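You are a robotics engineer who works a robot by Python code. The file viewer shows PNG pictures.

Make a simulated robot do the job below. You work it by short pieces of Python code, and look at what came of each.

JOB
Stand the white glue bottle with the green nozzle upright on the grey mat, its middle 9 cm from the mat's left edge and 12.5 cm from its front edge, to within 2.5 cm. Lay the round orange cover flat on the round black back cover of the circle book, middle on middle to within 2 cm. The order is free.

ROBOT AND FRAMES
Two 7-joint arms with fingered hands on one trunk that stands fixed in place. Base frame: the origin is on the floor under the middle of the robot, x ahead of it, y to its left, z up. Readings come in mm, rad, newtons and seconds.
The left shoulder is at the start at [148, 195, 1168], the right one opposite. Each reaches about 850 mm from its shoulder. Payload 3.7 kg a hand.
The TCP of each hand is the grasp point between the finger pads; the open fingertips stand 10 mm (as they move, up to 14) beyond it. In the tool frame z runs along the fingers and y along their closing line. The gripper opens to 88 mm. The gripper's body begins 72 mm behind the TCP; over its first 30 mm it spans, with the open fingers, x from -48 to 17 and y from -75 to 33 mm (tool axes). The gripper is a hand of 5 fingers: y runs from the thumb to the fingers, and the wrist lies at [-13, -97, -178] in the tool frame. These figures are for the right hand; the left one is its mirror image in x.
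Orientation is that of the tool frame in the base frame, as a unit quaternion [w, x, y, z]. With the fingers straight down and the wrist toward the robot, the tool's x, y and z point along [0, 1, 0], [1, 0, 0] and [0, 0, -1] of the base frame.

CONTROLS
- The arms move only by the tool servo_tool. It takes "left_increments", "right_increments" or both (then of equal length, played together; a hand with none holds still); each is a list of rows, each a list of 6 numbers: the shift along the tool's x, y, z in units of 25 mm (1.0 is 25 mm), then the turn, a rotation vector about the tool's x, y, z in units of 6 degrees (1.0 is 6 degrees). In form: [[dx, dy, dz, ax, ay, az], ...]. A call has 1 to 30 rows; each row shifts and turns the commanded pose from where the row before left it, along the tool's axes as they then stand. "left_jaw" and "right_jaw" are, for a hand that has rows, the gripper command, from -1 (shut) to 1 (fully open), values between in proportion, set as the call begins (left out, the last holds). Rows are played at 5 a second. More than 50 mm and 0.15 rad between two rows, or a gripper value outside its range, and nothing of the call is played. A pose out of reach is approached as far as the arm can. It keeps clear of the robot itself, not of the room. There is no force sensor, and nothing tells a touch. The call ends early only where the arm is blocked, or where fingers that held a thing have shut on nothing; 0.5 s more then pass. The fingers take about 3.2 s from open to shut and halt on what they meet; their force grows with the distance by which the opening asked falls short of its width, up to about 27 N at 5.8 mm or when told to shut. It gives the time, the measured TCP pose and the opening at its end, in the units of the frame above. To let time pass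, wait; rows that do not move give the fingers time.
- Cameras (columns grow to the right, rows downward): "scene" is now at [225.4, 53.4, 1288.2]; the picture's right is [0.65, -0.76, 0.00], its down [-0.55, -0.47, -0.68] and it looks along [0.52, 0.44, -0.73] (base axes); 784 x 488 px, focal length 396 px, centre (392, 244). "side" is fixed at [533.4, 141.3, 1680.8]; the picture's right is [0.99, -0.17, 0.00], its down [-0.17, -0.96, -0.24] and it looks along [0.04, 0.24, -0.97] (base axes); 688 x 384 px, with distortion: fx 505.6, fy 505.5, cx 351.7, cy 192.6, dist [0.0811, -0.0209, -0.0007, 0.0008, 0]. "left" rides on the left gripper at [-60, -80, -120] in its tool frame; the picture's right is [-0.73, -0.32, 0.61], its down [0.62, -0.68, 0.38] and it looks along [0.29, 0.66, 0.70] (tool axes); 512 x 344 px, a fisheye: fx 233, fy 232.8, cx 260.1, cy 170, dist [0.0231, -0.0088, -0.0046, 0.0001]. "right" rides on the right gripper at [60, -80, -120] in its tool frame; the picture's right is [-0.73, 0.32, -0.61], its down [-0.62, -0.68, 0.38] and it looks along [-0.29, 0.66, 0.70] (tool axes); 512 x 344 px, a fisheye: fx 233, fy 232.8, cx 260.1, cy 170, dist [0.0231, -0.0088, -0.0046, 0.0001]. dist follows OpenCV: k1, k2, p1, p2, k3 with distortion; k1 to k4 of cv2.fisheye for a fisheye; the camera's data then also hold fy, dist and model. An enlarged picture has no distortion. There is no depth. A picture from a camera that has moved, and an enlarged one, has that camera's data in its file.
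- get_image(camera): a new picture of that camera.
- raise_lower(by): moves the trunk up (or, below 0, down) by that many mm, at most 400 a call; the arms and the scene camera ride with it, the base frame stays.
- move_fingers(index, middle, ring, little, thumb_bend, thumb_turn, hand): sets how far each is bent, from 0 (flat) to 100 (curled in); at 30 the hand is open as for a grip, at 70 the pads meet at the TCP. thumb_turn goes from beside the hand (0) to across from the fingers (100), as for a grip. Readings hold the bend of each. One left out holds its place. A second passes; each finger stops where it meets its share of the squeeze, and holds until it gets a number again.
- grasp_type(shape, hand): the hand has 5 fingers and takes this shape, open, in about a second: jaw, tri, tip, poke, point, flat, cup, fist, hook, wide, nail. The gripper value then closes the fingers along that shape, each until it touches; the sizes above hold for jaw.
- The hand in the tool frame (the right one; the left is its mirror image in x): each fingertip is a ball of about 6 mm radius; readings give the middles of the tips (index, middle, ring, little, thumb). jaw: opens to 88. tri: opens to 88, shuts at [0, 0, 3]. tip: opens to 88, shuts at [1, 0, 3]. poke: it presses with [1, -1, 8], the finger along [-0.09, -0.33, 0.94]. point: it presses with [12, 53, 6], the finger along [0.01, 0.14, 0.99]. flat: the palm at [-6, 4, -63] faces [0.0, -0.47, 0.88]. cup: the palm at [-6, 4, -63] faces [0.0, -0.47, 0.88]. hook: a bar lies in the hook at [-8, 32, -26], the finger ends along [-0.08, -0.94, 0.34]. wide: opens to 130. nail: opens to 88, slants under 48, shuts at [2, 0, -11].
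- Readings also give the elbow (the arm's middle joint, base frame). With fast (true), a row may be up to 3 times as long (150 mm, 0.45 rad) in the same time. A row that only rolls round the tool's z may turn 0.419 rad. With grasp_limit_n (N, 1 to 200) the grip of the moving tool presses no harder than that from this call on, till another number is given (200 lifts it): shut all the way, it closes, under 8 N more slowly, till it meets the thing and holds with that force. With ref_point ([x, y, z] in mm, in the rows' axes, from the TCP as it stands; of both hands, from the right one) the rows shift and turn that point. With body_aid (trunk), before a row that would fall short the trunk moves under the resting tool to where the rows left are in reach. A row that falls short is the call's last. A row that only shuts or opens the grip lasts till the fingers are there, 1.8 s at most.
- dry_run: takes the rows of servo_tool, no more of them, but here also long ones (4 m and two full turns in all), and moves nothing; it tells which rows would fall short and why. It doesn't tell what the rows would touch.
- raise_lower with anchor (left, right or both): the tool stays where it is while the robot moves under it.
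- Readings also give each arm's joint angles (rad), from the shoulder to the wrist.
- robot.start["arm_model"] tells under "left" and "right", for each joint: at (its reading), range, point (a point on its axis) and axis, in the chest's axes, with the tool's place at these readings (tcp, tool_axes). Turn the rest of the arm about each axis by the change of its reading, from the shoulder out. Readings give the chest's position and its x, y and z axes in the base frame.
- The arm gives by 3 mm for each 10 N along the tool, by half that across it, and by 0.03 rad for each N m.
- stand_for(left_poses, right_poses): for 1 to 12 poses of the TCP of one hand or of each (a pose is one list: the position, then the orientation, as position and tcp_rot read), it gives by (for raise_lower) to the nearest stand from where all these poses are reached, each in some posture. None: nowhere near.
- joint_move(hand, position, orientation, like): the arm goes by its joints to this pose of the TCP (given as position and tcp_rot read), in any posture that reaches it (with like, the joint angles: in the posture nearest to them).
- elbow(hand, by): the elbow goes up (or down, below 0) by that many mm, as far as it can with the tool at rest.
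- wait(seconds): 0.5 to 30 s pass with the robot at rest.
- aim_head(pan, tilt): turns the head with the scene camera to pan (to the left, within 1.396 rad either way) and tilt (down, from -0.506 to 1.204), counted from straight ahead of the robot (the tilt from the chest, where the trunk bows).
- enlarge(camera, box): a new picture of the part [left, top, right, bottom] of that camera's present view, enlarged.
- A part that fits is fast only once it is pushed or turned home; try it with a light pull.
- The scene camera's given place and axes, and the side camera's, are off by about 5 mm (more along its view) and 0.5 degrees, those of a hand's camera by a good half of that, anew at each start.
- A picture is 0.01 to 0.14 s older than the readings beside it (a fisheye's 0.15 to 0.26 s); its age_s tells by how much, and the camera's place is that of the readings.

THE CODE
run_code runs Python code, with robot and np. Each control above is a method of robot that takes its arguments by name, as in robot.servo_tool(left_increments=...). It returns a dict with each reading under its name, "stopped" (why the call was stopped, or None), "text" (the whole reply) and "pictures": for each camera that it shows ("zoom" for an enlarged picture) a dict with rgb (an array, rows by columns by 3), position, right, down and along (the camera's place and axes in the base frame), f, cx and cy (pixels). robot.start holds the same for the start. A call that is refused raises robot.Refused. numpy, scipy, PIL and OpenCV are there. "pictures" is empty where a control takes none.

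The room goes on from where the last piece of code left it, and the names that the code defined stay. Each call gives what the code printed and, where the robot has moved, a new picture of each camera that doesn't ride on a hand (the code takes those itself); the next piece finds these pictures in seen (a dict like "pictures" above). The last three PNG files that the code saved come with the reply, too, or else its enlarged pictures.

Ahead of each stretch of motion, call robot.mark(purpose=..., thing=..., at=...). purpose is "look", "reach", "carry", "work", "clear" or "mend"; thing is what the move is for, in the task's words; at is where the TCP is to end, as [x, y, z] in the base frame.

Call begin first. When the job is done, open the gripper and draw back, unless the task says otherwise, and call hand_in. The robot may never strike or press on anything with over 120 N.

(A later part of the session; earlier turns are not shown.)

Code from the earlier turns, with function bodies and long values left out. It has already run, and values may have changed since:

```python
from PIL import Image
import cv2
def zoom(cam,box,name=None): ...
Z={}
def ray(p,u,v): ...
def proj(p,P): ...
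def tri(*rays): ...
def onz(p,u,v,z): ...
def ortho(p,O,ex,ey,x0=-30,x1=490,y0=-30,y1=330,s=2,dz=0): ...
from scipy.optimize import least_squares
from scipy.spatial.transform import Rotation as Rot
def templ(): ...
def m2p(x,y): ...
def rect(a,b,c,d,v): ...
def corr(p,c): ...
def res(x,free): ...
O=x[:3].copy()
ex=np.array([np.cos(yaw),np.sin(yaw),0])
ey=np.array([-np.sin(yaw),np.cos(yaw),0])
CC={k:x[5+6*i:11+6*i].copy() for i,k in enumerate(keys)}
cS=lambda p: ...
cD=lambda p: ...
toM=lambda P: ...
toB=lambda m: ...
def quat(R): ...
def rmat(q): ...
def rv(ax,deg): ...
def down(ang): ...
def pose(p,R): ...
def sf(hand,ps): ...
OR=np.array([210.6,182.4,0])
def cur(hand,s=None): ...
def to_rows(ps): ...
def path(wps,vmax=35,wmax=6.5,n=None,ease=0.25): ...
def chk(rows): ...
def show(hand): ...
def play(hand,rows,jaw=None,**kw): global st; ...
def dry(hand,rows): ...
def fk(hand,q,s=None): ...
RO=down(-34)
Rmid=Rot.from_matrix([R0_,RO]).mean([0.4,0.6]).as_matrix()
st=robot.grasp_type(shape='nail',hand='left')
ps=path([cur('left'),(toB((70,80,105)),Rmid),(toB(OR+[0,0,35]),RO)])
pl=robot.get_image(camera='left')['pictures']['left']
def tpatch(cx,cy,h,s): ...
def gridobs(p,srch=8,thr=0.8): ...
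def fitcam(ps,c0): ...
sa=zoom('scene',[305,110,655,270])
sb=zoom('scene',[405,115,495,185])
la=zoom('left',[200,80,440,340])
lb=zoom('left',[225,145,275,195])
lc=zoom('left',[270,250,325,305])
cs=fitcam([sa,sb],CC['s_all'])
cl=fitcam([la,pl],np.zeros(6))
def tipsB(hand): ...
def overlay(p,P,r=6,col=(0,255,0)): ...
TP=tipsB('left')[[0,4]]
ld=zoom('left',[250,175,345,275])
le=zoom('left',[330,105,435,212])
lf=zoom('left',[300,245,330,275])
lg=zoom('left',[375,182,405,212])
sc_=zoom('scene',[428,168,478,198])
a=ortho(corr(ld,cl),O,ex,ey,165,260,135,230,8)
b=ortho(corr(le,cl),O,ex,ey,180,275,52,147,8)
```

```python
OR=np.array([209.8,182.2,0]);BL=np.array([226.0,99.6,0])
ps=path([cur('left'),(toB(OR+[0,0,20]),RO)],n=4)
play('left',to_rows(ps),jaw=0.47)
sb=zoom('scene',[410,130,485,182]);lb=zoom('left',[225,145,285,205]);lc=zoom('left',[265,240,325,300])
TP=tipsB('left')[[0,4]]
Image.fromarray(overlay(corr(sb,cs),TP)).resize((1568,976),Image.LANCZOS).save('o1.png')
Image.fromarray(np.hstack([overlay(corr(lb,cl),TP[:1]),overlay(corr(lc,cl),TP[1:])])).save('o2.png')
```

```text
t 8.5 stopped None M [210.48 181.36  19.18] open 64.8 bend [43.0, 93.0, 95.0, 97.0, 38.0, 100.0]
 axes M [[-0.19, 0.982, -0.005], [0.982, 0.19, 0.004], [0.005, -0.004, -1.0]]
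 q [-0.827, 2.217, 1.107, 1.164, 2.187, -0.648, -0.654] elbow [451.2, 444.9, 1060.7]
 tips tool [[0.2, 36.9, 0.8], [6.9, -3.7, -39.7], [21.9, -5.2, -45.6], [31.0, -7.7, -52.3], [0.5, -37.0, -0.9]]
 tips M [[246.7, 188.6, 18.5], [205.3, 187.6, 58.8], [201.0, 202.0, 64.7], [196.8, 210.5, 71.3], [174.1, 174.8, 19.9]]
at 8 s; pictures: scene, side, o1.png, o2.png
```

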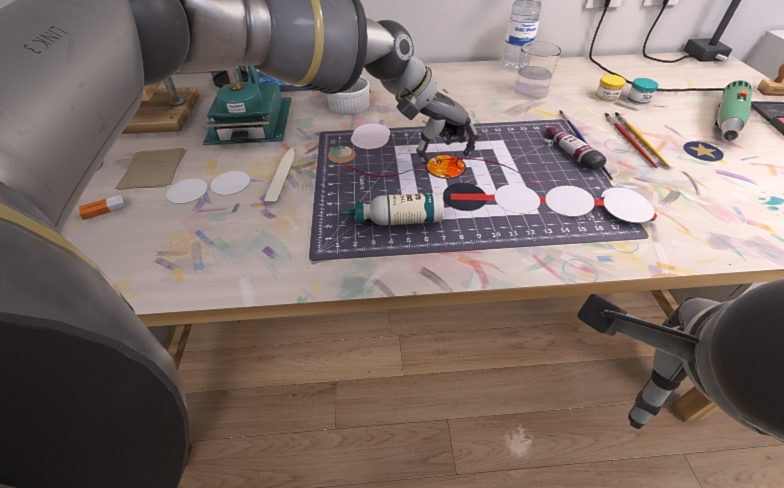

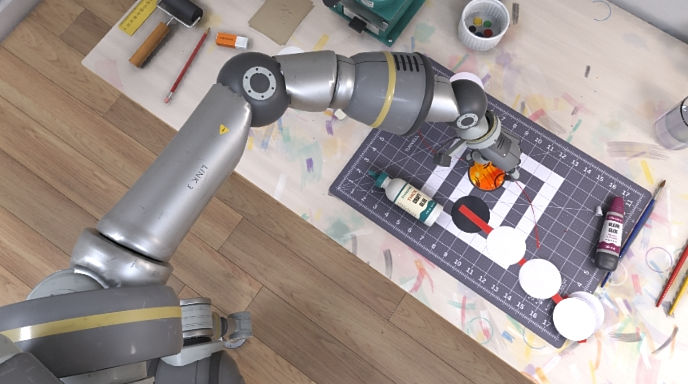

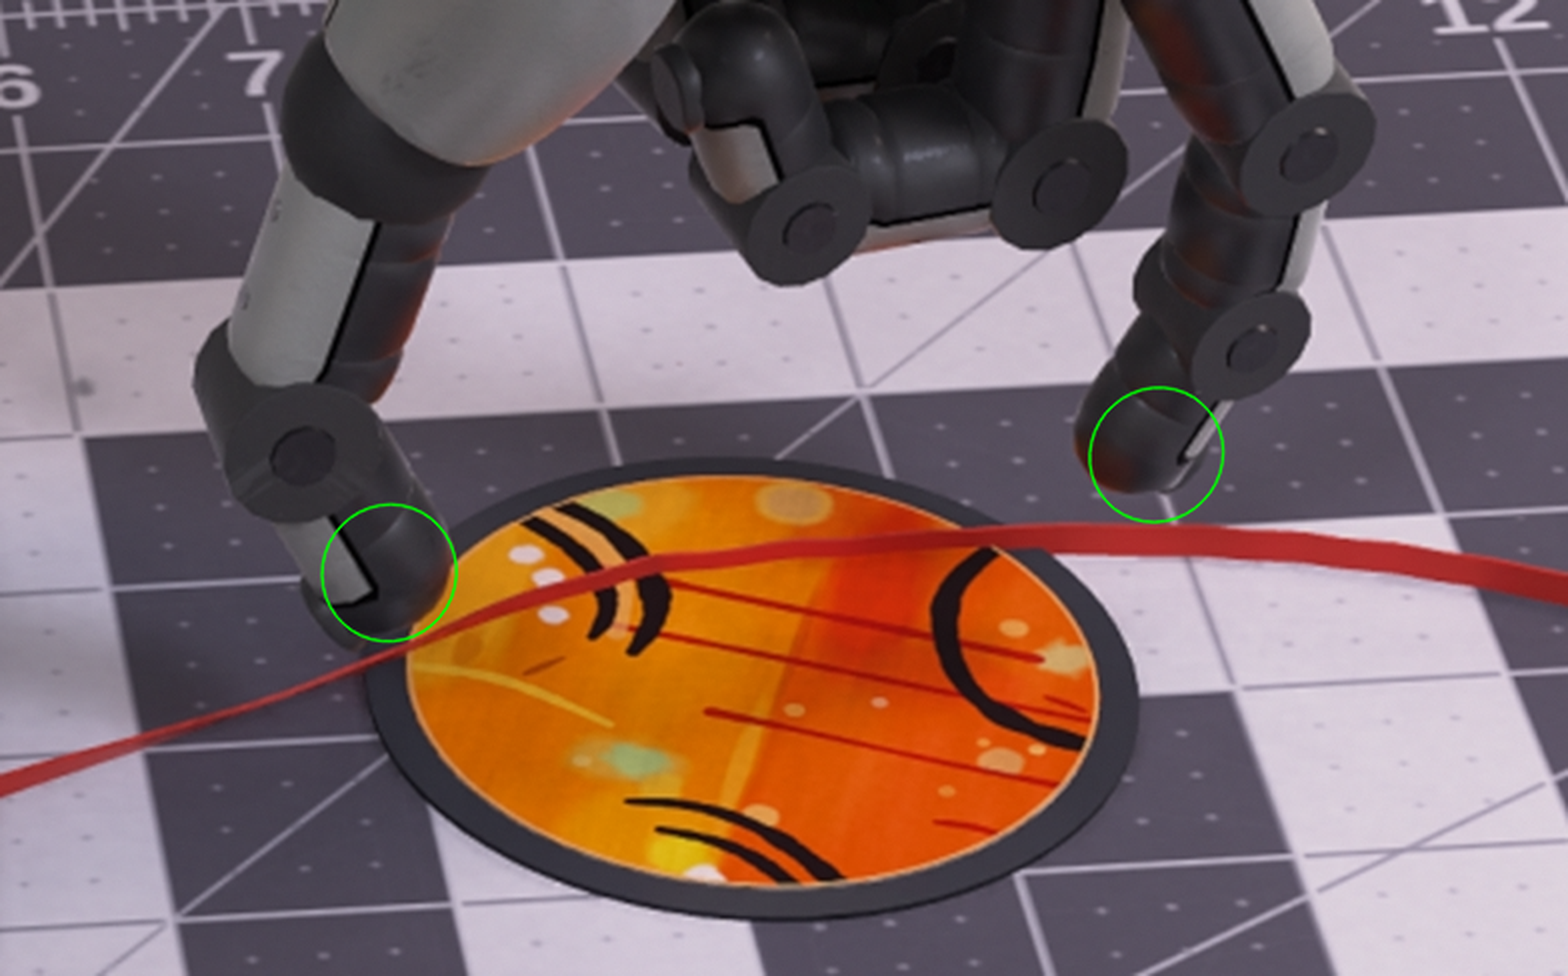

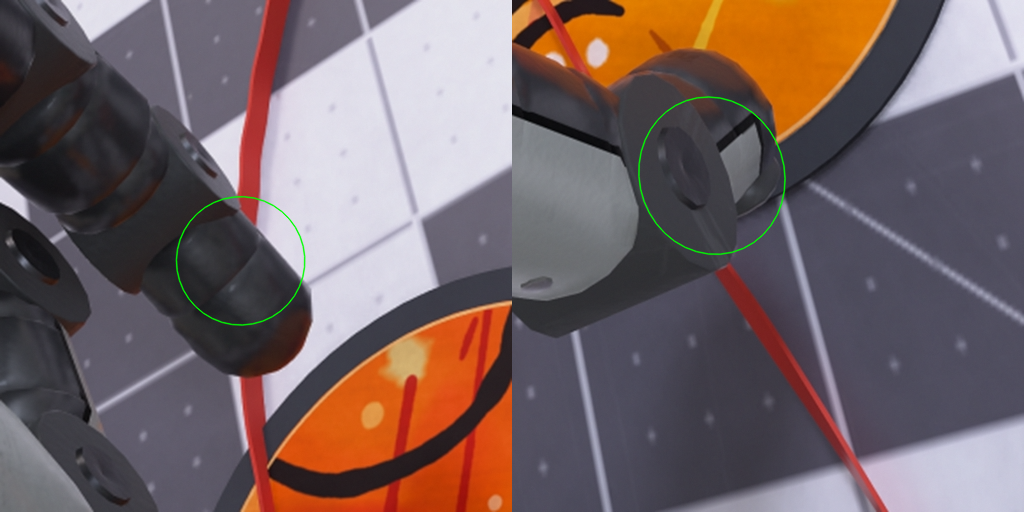

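```python
r=robot.get_image(camera='left');print(r['text'])
s1=zoom('scene',[418,151,440,167]);s2=zoom('scene',[456,145,478,161]);d1=zoom('side',[500,160,535,188])
sa=zoom('scene',[305,110,655,270]);cs=fitcam([sa,sb],cs)
la=zoom('left',[200,80,440,340]);cl=fitcam([la,r['pictures']['left']],cl)
Image.fromarray((255*(np.hstack([s1['rgb'],s2['rgb']])/255.)**0.6).astype(np.uint8)).save('o1.png')
Image.fromarray(d1['rgb']).save('o2.png')
```

```text
taken
n [70, 8] med px 0.11623381453777881 [-2.84 -2.55  1.19] [0.52 0.35 0.02]
n [38, 34] med px 0.14442389395746602 [ 0.12 -1.12  1.47] [-0.02  0.16  0.06]
at 8 s; pictures: o1.png, o2.png
```

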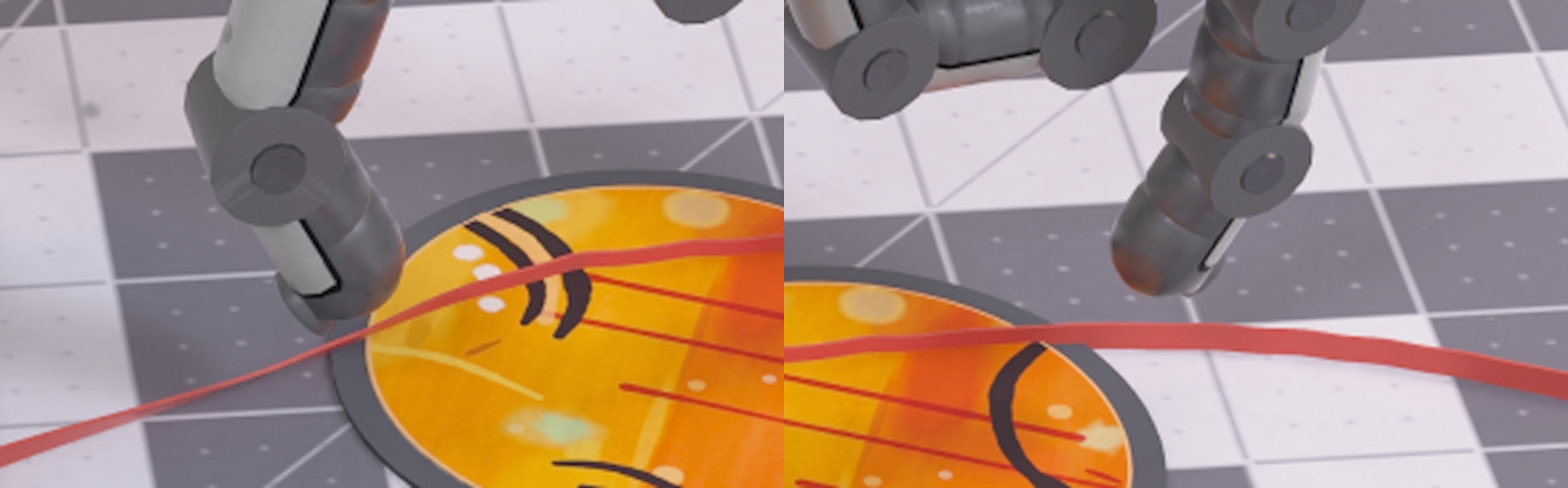

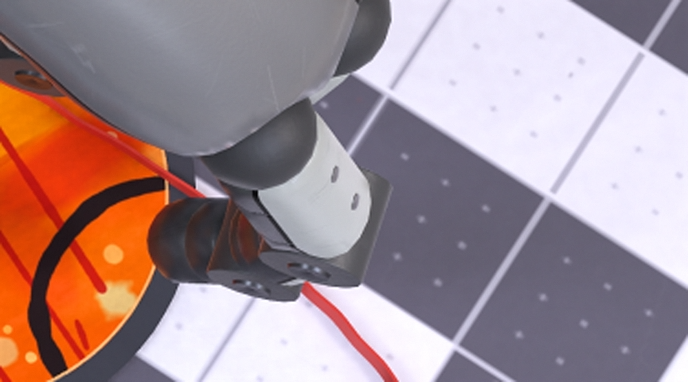

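```python
S1=corr(s1,cs);S2=corr(s2,cs);D1=cD(d1);LB=corr(lb,cl);LC=corr(lc,cl)
p,R=cur('left')
def rep(n,*rs):
    X,e=tri(*rs);print(n,toM(X),'tool',R.T@(X-p),np.round(e,1));return X
X=rep('index ball',ray(S2,384,243),ray(D1,192,241),ray(LB,253,318))
print('r',54/S2['f']*np.linalg.norm(X-S2['position']),44/D1['f']*np.linalg.norm(X-D1['position']),58/LB['f']*np.linalg.norm(X-LB['position']))
rep('index dip cap',ray(S2,1262-784,172),ray(D1,252,286),ray(LB,197,160))
rep('index pip cap',ray(S2,1309-784,3),ray(D1,311,269))
rep('thumb ip cap',ray(S1,279,168),ray(LC,682-512,168))
rep('thumb ball',ray(S1,345,262),ray(LC,700-512,122))
rep('thumb white corner',ray(S1,335,289),ray(LC,755-512,115))
for n,c,u in (('thumb nail end',S1,(325,333)),('thumb nail start',S1,(280,278)),('index nail',S2,(1205-784,290))):
    for xx in (-3,0):
        o,d=ray(c,*u);t=(xx-(o-p)@R[:,0])/(d@R[:,0]);print(n,xx,R.T@(o+t*d-p))
```

```text
index ball [242.6  188.55  18.51] tool [ 0.96 32.9   0.81] [3.5 0.7 2.9]
r 6.031582006574287 6.096707657136427 5.379575147642864
index dip cap [250.78 183.    30.78] tool [ -6.1   39.93 -11.39] [2.7 0.7 2.2]
index pip cap [252.92 178.41  56.  ] tool [-11.12  41.27 -36.59] [0.1 0.1]
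thumb ip cap [166.52 164.04  40.64] tool [ -8.75 -46.36 -21.62] [2.3 2.3]
thumb ball [174.41 170.87  23.87] tool [ -3.47 -37.38  -4.84] [1.6 1.6]
thumb white corner [172.94 165.66  24.33] tool [ -8.31 -39.82  -5.28] [2. 2.]
thumb nail end -3 [ -3.   -40.66   4.32]
thumb nail end 0 [  0.   -39.54   6.57]
thumb nail start -3 [ -3.   -45.96  -3.63]
thumb nail start 0 [  0.   -44.87  -1.42]
index nail -3 [-3.   38.71  2.59]
index nail 0 [ 0.   40.29  4.83]
at 8 s; pictures: none, as the robot has not moved
```

```python
print(lb['position'],la['position'],lb['along'],la['along'])
lb=zoom('left',[225,145,285,205]);lc=zoom('left',[265,240,325,300]);d2=zoom('side',[440,130,560,230])
print(lb['position'],lb['along'],lb['right'],lb['f'],lb['cx'],lb['cy'],lb['rgb'].shape)
def gridov(p):
    im=p['rgb'].copy()
    for i in range(19):
        for j in range(13):
            P=toB((i*25.4,j*25.4,0))
            if (P-p['position'])@p['along']<10: continue
            u=proj(p,P)[0]
            if np.abs(u).max()<3000: cv2.circle(im,tuple(np.round(u).astype(int).tolist()),2,(0,255,0),-1)
    q=dict(p);q['rgb']=im;return q
Image.fromarray(np.hstack([overlay(gridov(corr(lb,cl)),TP[:1]),overlay(gridov(corr(lc,cl)),TP[1:])])).save('o1.png')
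Image.fromarray(np.hstack([overlay(gridov(S1),TP[1:]),overlay(gridov(S2),TP[:1])])).save('o2.png')
Image.fromarray(overlay(gridov(D1),TP)).save('o3.png')
```

```text
[719.8 349.1 903.9] [719.8 349.1 903.9] [ 0.71 -0.13 -0.69] [ 0.71 -0.13 -0.69]
[719.8 349.1 903.9] [ 0.71 -0.13 -0.69] [-0.67 -0.42 -0.61] 1910.0 298.6 213.6 (512, 512, 3)
at 8 s; pictures: o1.png, o2.png, o3.png
```

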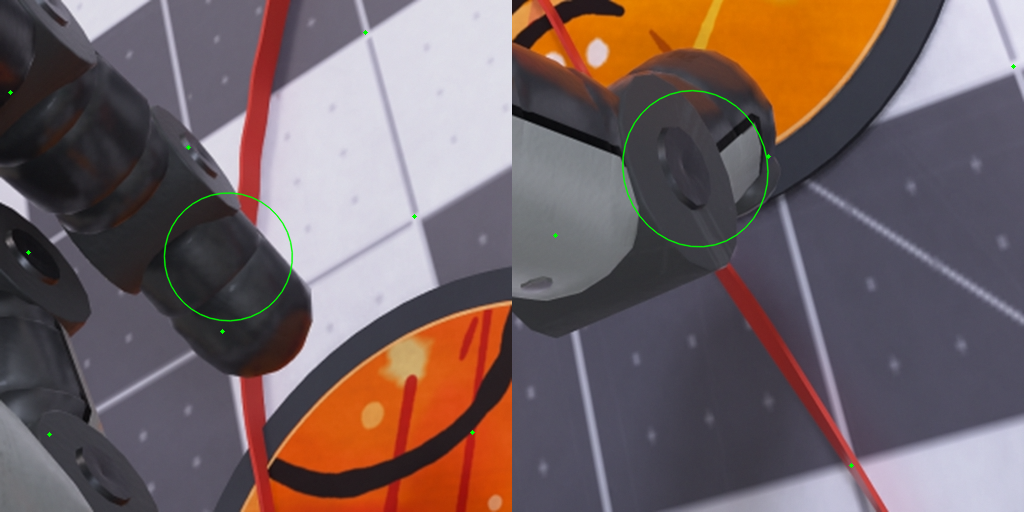

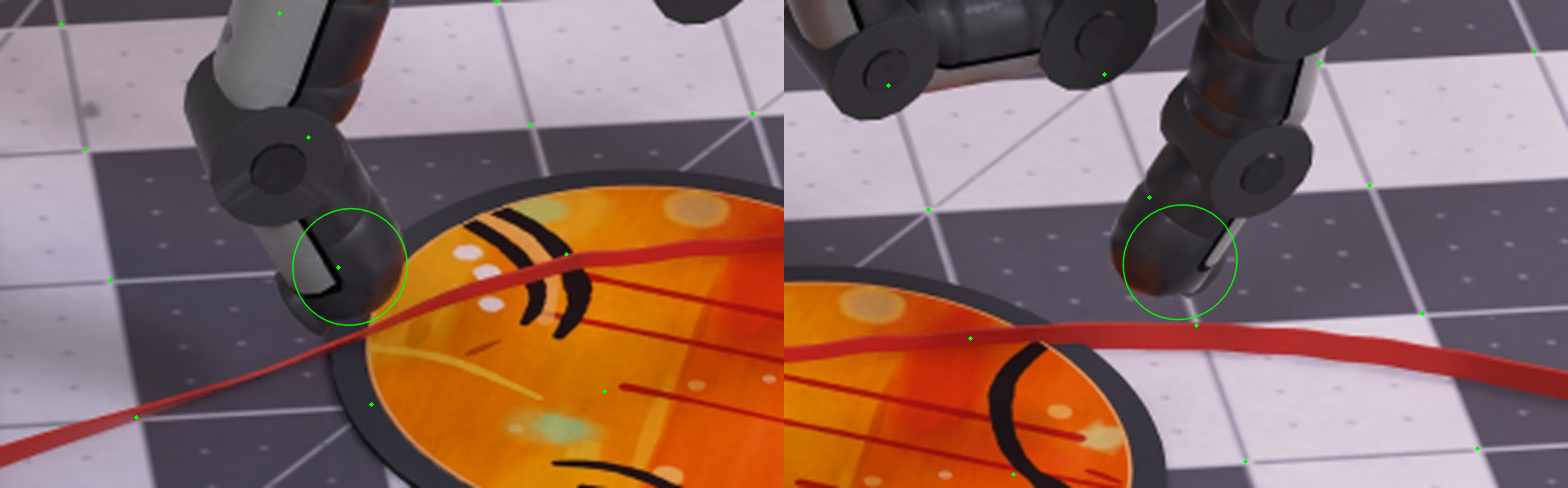

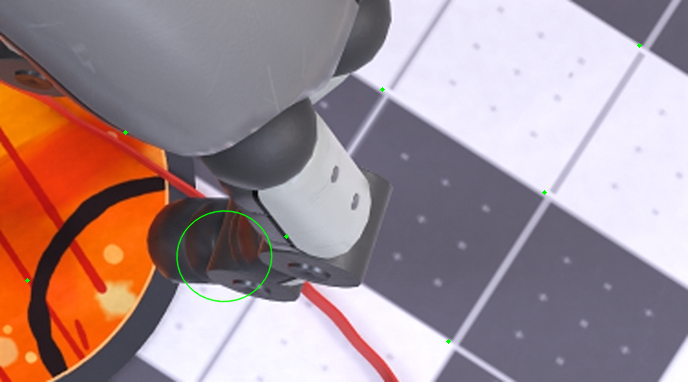

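```python
st=robot.wait(seconds=0.5);show('left')
def look(b1=(418,151,440,167),b2=(456,145,478,161),gam=0.7):
    global s1,s2,d1,lb,lc,TP
    TP=tipsB('left')[[0,4]]
    def bx(cam,P,w,h,c):
        p=robot.get_image(camera=cam)['pictures'][cam];u=proj(corr(p,c),P)[0]
        return zoom(cam,[int(u[0]-w),int(u[1]-h),int(u[0]+w),int(u[1]+h)])
    s1=bx('scene',TP[1],12,8,cs);s2=bx('scene',TP[0],12,8,cs);d1=bx('side',TP[0],18,12,CC['d_all'])
    lb=bx('left',TP[0],30,30,cl);lc=bx('left',TP[1],30,30,cl)
    g=lambda a:(255*(a/255.)**gam).astype(np.uint8)
    Image.fromarray(g(np.hstack([overlay(gridov(corr(lb,cl)),TP[:1]),overlay(gridov(corr(lc,cl)),TP[1:])]))).save('o1.png')
    Image.fromarray(g(np.hstack([overlay(gridov(corr(s1,cs)),TP[1:]),overlay(gridov(corr(s2,cs)),TP[:1])]))).save('o2.png')
    Image.fromarray(g(overlay(gridov(cD(d1)),TP))).save('o3.png')
    print([a['age_s'] for a in (s1,d1,lb)])
look()
```

```text
t 9.0 stopped None M [210.41 181.43  19.28] open 65.2 bend [43.0, 93.0, 95.0, 96.0, 38.0, 100.0]
 axes M [[-0.19, 0.982, -0.005], [0.982, 0.19, 0.004], [0.005, -0.004, -1.0]]
 q [-0.827, 2.217, 1.107, 1.164, 2.185, -0.648, -0.654] elbow [451.2, 444.9, 1060.7]
 tips tool [[0.1, 38.2, -1.3], [6.9, -3.1, -39.7], [21.4, -6.9, -46.5], [31.0, -7.7, -52.3], [-0.4, -39.1, -1.0]]
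 tips M [[247.9, 188.8, 20.7], [205.9, 187.8, 58.9], [199.3, 201.3, 65.7], [196.7, 210.6, 71.4], [172.1, 173.6, 20.1]]
[0.051, 0.102, 0.25]
at 9 s; pictures: scene, side, o1.png, o2.png, o3.png
```

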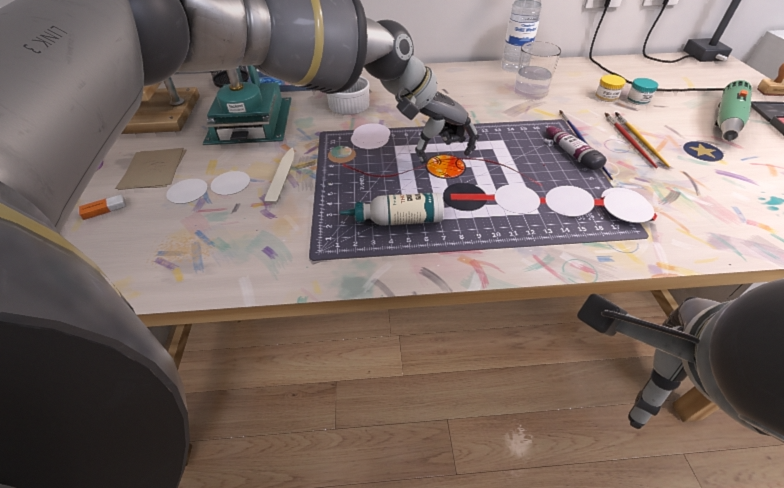

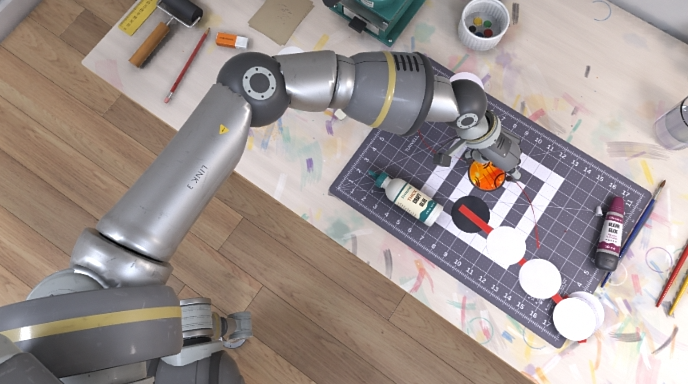

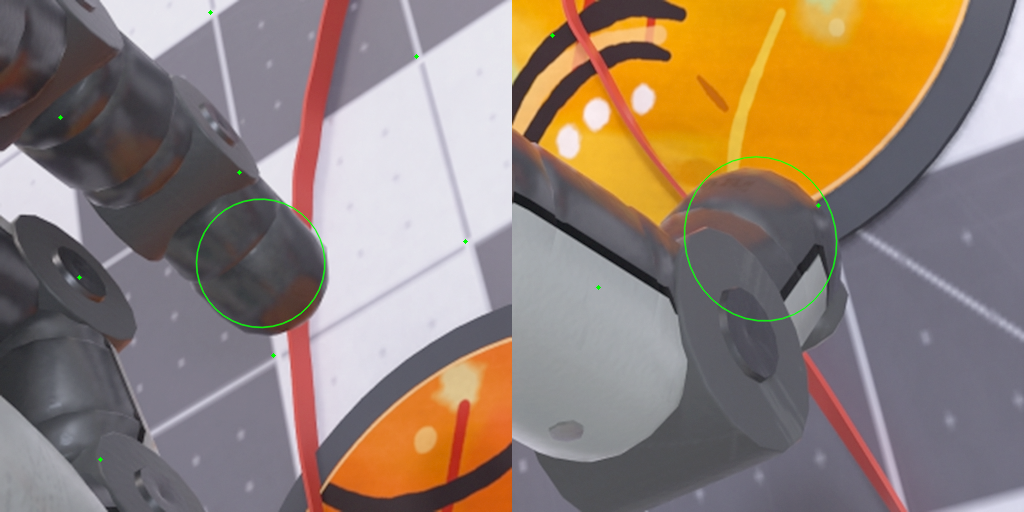

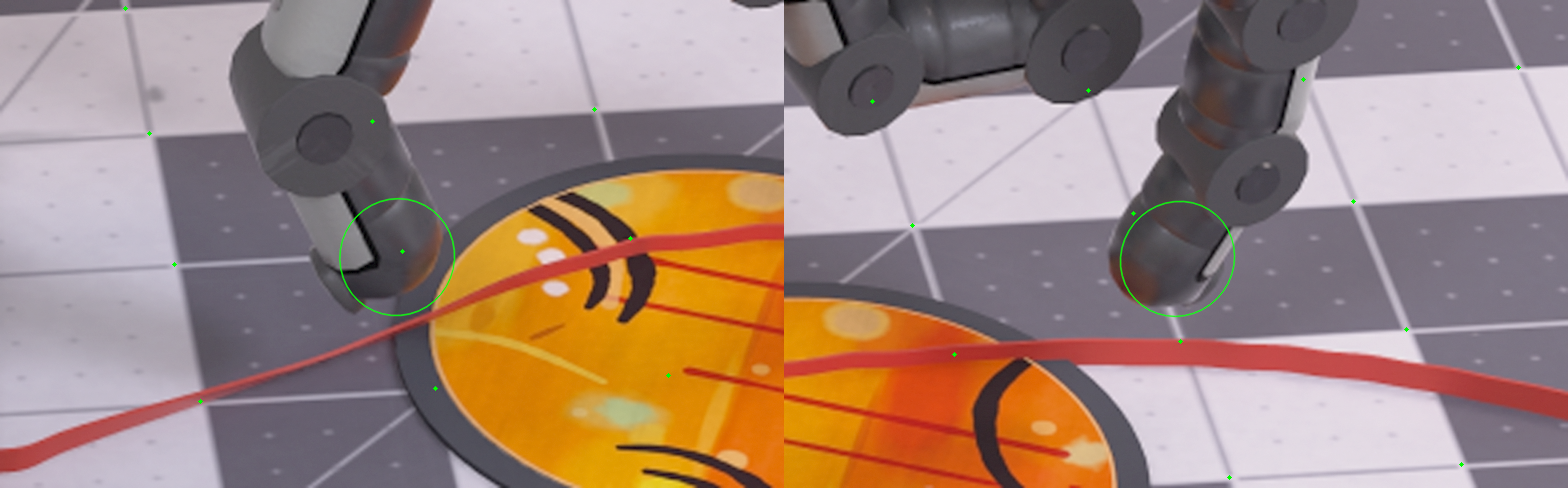

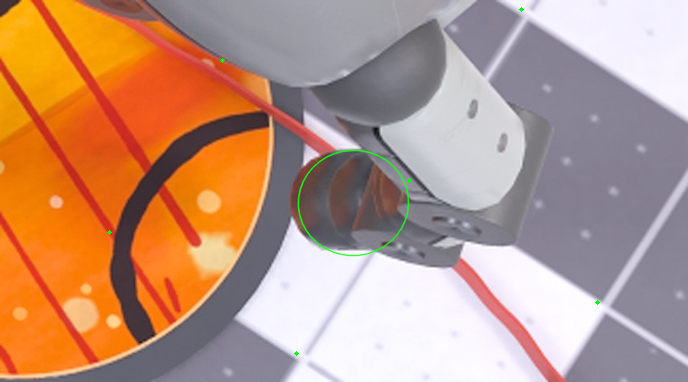

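```python
ps=path([cur('left'),(toB(OR+[0.8,0,10]),RO)],n=4)
play('left',to_rows(ps)+[[0]*6]*2,jaw=0.30)
look()
```

```text
t 10.7 stopped None M [209.98 181.71  10.88] open 42.8 bend [56.0, 93.0, 95.0, 96.0, 38.0, 100.0]
 axes M [[-0.192, 0.981, 0.0], [0.981, 0.192, -0.004], [-0.004, -0.001, -1.0]]
 q [-0.845, 2.229, 1.107, 1.152, 2.189, -0.641, -0.66] elbow [457.1, 439.3, 1058.4]
 tips tool [[0.3, 27.5, -10.1], [6.9, -2.9, -39.6], [20.3, -6.3, -46.4], [31.0, -7.7, -52.3], [-0.4, -28.5, -11.0]]
 tips M [[237.0, 187.3, 20.9], [206.0, 188.0, 50.5], [200.1, 200.5, 57.3], [196.7, 210.7, 63.2], [182.1, 175.9, 22.0]]
[0.044, 0.095, 0.244]
at 11 s; pictures: scene, side, o1.png, o2.png, o3.png
```

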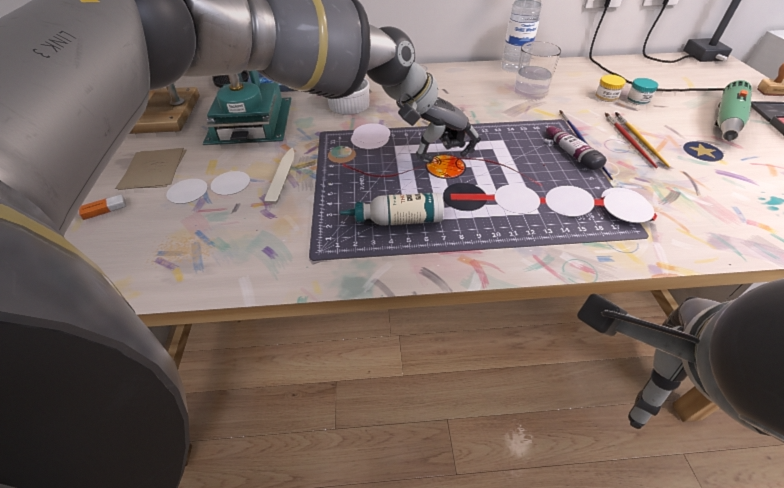

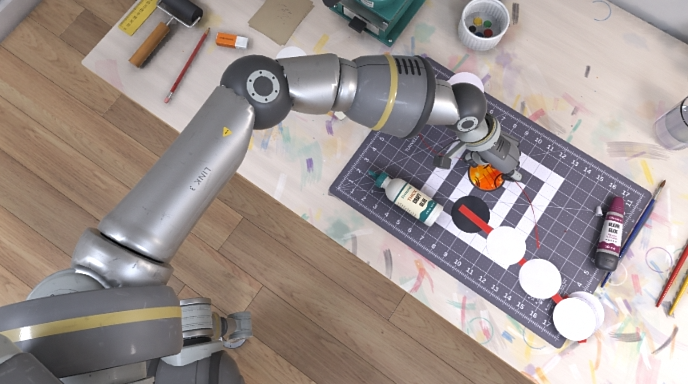

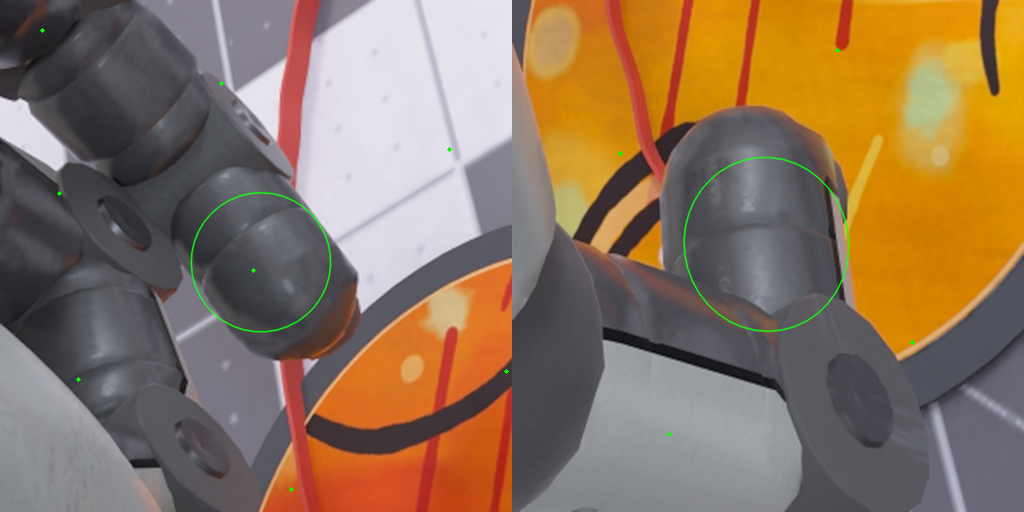

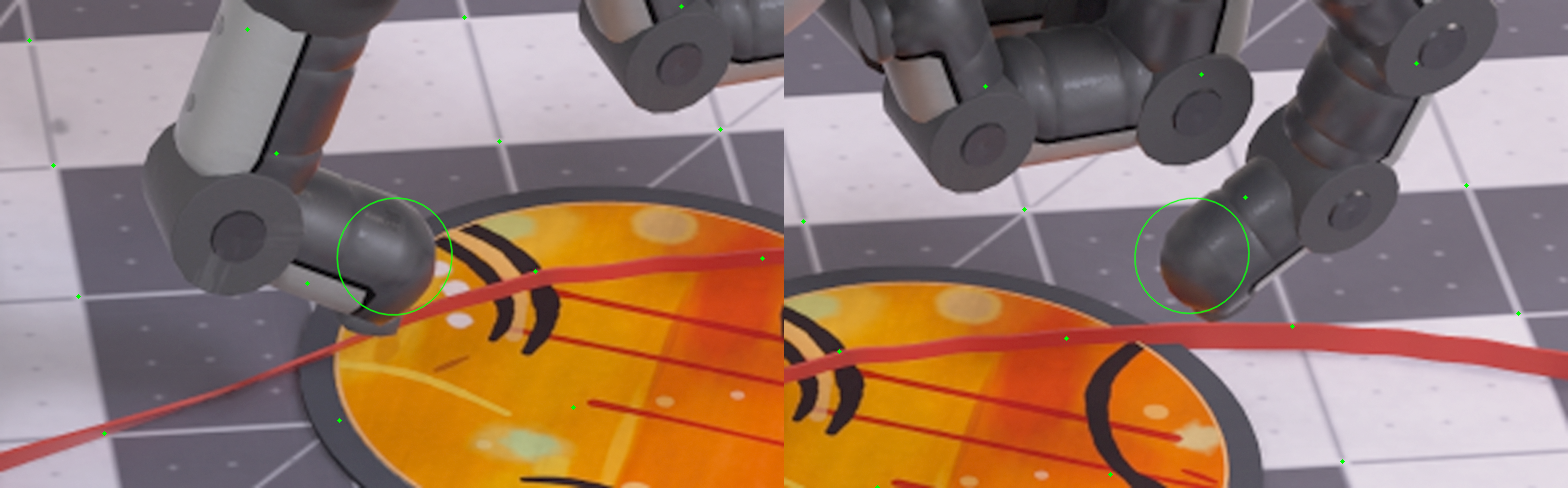

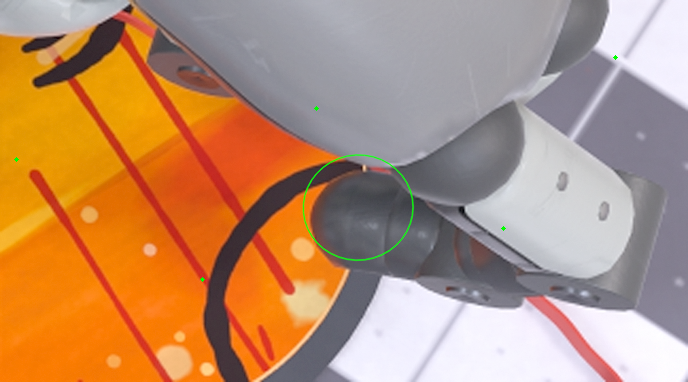

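```python
st=robot.wait(seconds=1.0);show('left')
look()
```

```text
t 11.8 stopped None M [209.84 181.71  10.58] open 57.5 bend [48.0, 93.0, 95.0, 96.0, 38.0, 100.0]
 axes M [[-0.192, 0.981, 0.0], [0.981, 0.192, -0.004], [-0.004, -0.001, -1.0]]
 q [-0.845, 2.229, 1.107, 1.152, 2.187, -0.641, -0.66] elbow [457.1, 439.3, 1058.4]
 tips tool [[-0.3, 34.4, -4.7], [6.9, -2.9, -39.6], [20.3, -6.3, -46.4], [31.0, -7.7, -52.3], [-1.0, -34.7, -5.6]]
 tips M [[243.7, 188.0, 15.1], [205.8, 188.0, 50.2], [200.0, 200.5, 57.0], [196.6, 210.7, 62.9], [176.0, 174.1, 16.3]]
[0.041, 0.092, 0.241]
at 12 s; pictures: scene, side, o1.png, o2.png, o3.png
```

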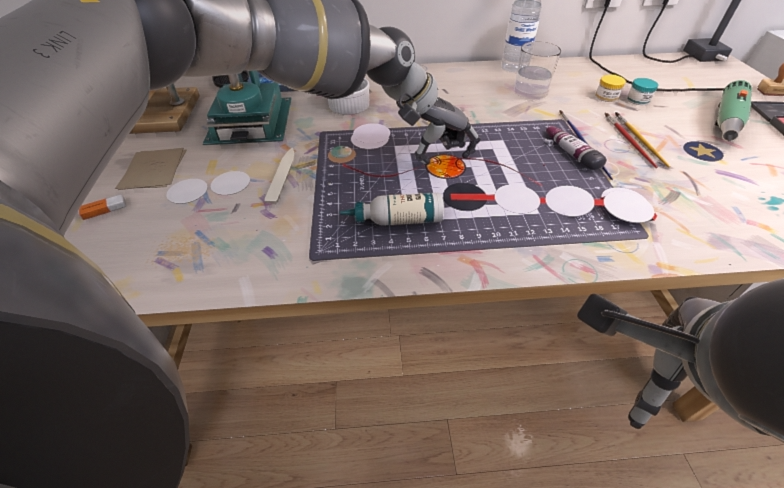

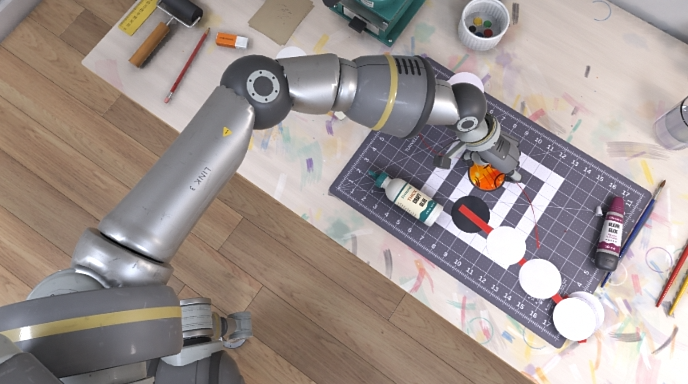

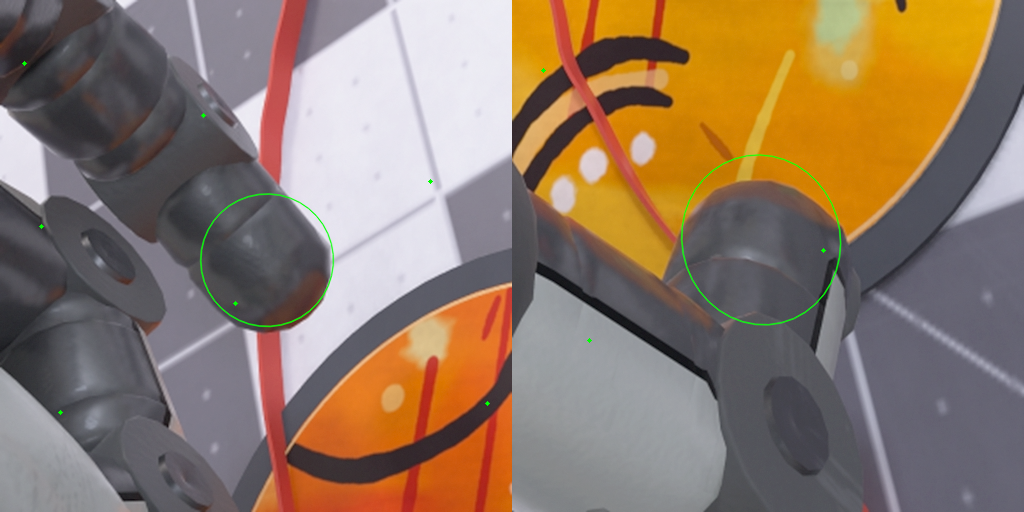

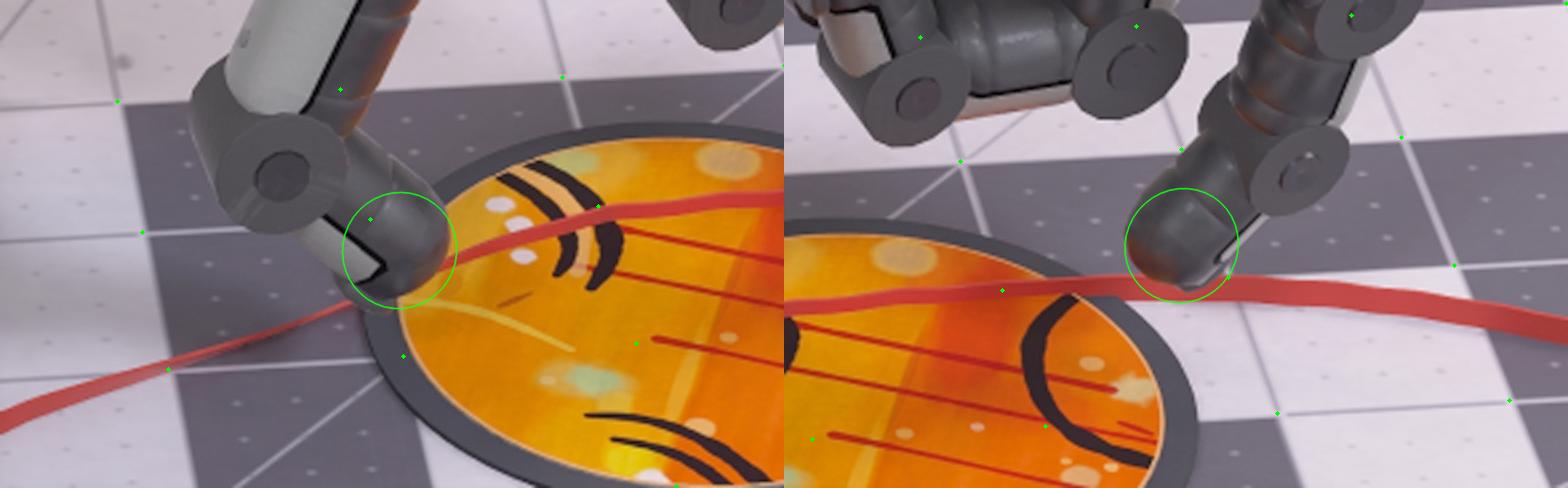

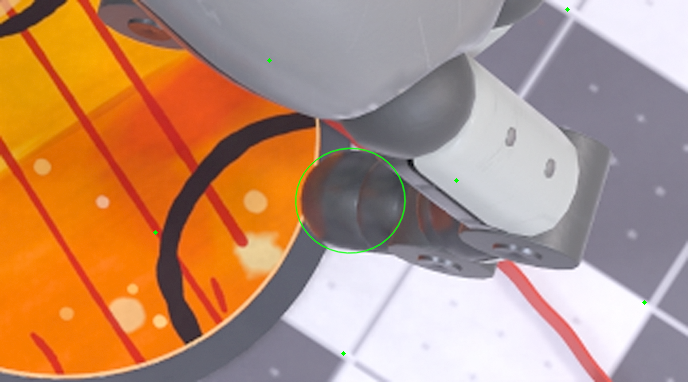

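```python
pl=robot.get_image(camera='left')['pictures']['left']
la=zoom('left',[200,80,440,340]);cl=fitcam([la,pl],cl)
S1=corr(s1,cs);S2=corr(s2,cs);D1=cD(d1);LB=corr(lb,cl);LC=corr(lc,cl)
p,R=cur('left')
Xi=rep('index ball',ray(S2,1178-784,234),ray(D1,350,202),ray(LB,267,267))
rep('index dip cap',ray(S2,1300-784,172),ray(D1,439,262),ray(LB,226,113))
rep('thumb ip cap',ray(S1,283,175),ray(LC,798-512,425))
Xt=rep('thumb ball',ray(S1,391,238),ray(LC,762-512,262))
rep('thumb white corner',ray(S1,383,267),ray(LC,833-512,258))
for n,c,u in (('thumb nail end',S1,(384,312)),('thumb nail start',S1,(335,280)),('index nail',S2,(1186-784,289))):
    for xx in (-5,-4,-3):
        o,d=ray(c,*u);t=(xx-(o-p)@R[:,0])/(d@R[:,0]);print(n,xx,R.T@(o+t*d-p),toM(o+t*d))
# disc centre from orange area outline
def disc(pc,c0,dz=1.0):
    s=8;h=42
    im=ortho(pc,O,ex,ey,c0[0]-h,c0[0]+h,c0[1]-h,c0[1]+h,s,dz).astype(float)
    r=im[...,0];pts=[]
    from scipy.ndimage import map_coordinates
    rr=np.arange(26,38,0.1)
    for a in np.radians(np.arange(0,360,3)):
        xs=(h+rr*np.cos(a))*s;ys=(h-rr*np.sin(a))*s
        v=map_coordinates(r,[ys,xs],order=1);b=map_coordinates(im[...,2],[ys,xs],order=1)
        if v[0]<140 or v[0]-b[0]<80: continue
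        k=np.argmax(v<130)
        if k>0: pts.append((c0[0]+rr[k]*np.cos(a),c0[1]+rr[k]*np.sin(a)))
    pts=np.array(pts)
    so=least_squares(lambda x:np.hypot(*(pts-x[:2]).T)-x[2],[c0[0],c0[1],31.7],loss='cauchy',f_scale=0.2)
    return so.x,len(pts)
ld=zoom('left',[245,170,345,290]);sb=zoom('scene',[410,130,485,182])
print(disc(corr(ld,cl),OR),disc(corr(sb,cs),OR),disc(cD(Z['d_or2']),OR))
```

```text
n [36, 33] med px 0.1596496368530751 [ 0.77 -1.68  2.15] [-0.11  0.13  0.12]
index ball [243.27 187.5   16.81] tool [-0.73 33.89 -6.38] [0.3 0.4 0.2]
index dip cap [254.19 183.51  25.79] tool [ -6.74  43.79 -15.41] [0.8 0.4 0.8]
thumb ip cap [161.7 165.8  32.3] tool [ -6.38 -50.4  -21.49] [0.3 0.3]
thumb ball [174.98 173.71  18.24] tool [ -1.17 -35.78  -7.5 ] [0. 0.]
thumb white corner [173.22 167.36  19.17] tool [ -7.07 -38.73  -8.41] [0. 0.]
thumb nail end -5 [ -5.   -37.48  -1.08] [174.02 169.62  11.83]
thumb nail end -4 [ -4.   -37.09  -0.32] [174.21 170.68  11.07]
thumb nail end -3 [ -3.   -36.7    0.44] [174.4  171.73  10.3 ]
thumb nail start -5 [ -5.   -43.2   -6.25] [168.43 168.53  17.03]
thumb nail start -4 [ -4.   -42.83  -5.5 ] [168.6  169.58  16.27]
thumb nail start -3 [ -3.   -42.45  -4.75] [168.78 170.63  15.52]
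index nail -5 [-5.   33.3  -2.48] [243.49 183.19  12.92]
index nail -4 [-4.   33.83 -1.72] [243.82 184.27  12.16]
index nail -3 [-3.   34.35 -0.96] [244.14 185.36  11.39]
(array([209.55, 182.36,  31.92]), 97) (array([209.96, 182.26,  32.01]), 108) (array([210.57, 182.34,  31.99]), 109)
at 12 s; pictures: 189_zoom.png, 190_zoom.png, 191_zoom.png
```

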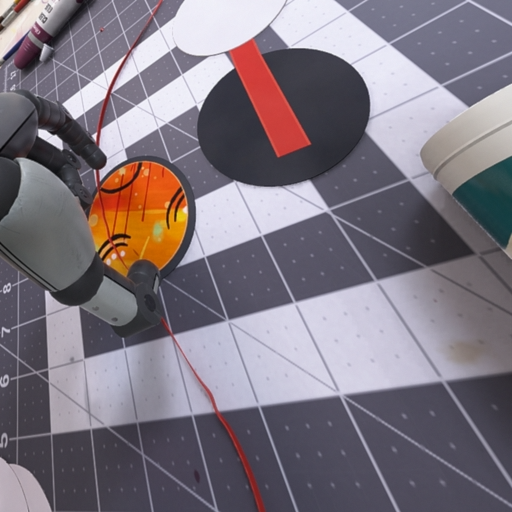

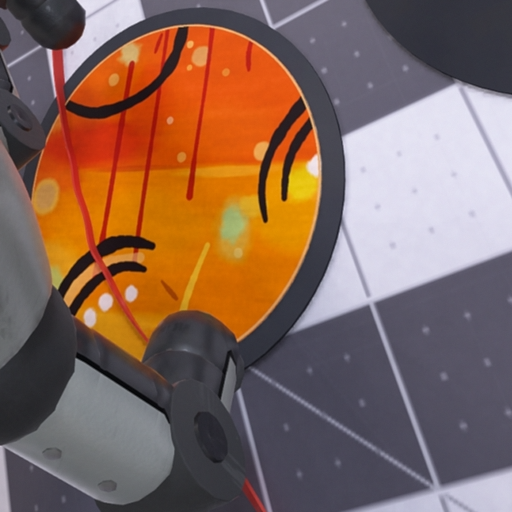

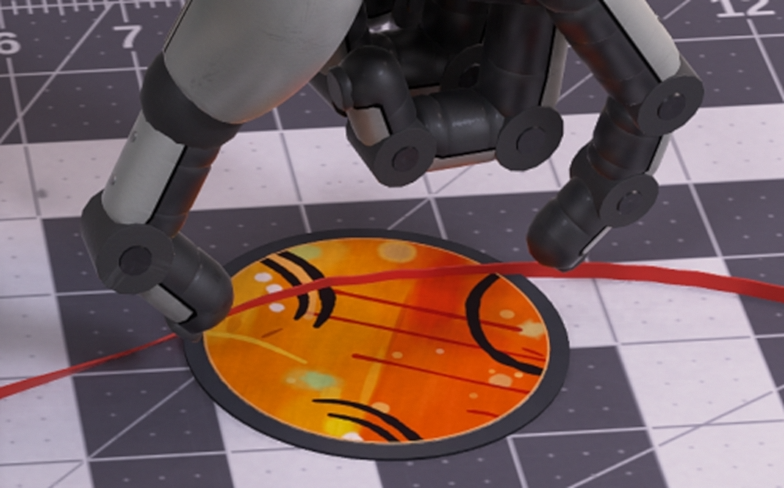

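```python
p,R=cur('left')
RO2=RO@rv([1,0,0],-0.4)
tgt=toB((210.9,183.0,0.5))
fr=[0.03,0.08,0.15,0.25,0.37,0.5,0.65,0.8,0.92,1.0]
from scipy.spatial.transform import Slerp
def lin(a,b,fr):
    sl=Slerp([0,1],Rot.from_matrix([a[1],b[1]]))
    return [a]+[(a[0]+(b[0]-a[0])*f,sl(f).as_matrix()) for f in fr]
play('left',to_rows(lin((p,R),(tgt,RO2),fr)),jaw=0.39)
look()
```

```text
t 14.3 stopped None M [211.19 184.61   1.88] open 60.8 bend [45.0, 93.0, 95.0, 96.0, 38.0, 100.0]
 axes M [[-0.19, 0.982, 0.004], [0.982, 0.19, 0.014], [0.012, 0.007, -1.0]]
 q [-0.878, 2.229, 1.126, 1.136, 2.206, -0.618, -0.696] elbow [460.3, 443.3, 1053.2]
 tips tool [[0.5, 36.4, -3.5], [6.9, -2.9, -39.6], [20.3, -6.3, -46.4], [31.0, -7.7, -52.3], [0.5, -36.4, -3.8]]
 tips M [[246.8, 192.0, 5.9], [206.5, 190.6, 41.5], [200.6, 203.0, 48.3], [197.1, 213.2, 54.2], [175.3, 178.2, 5.2]]
[0.049, 0.1, 0.248]
at 14 s; pictures: scene, side, o1.png, o2.png, o3.png
```

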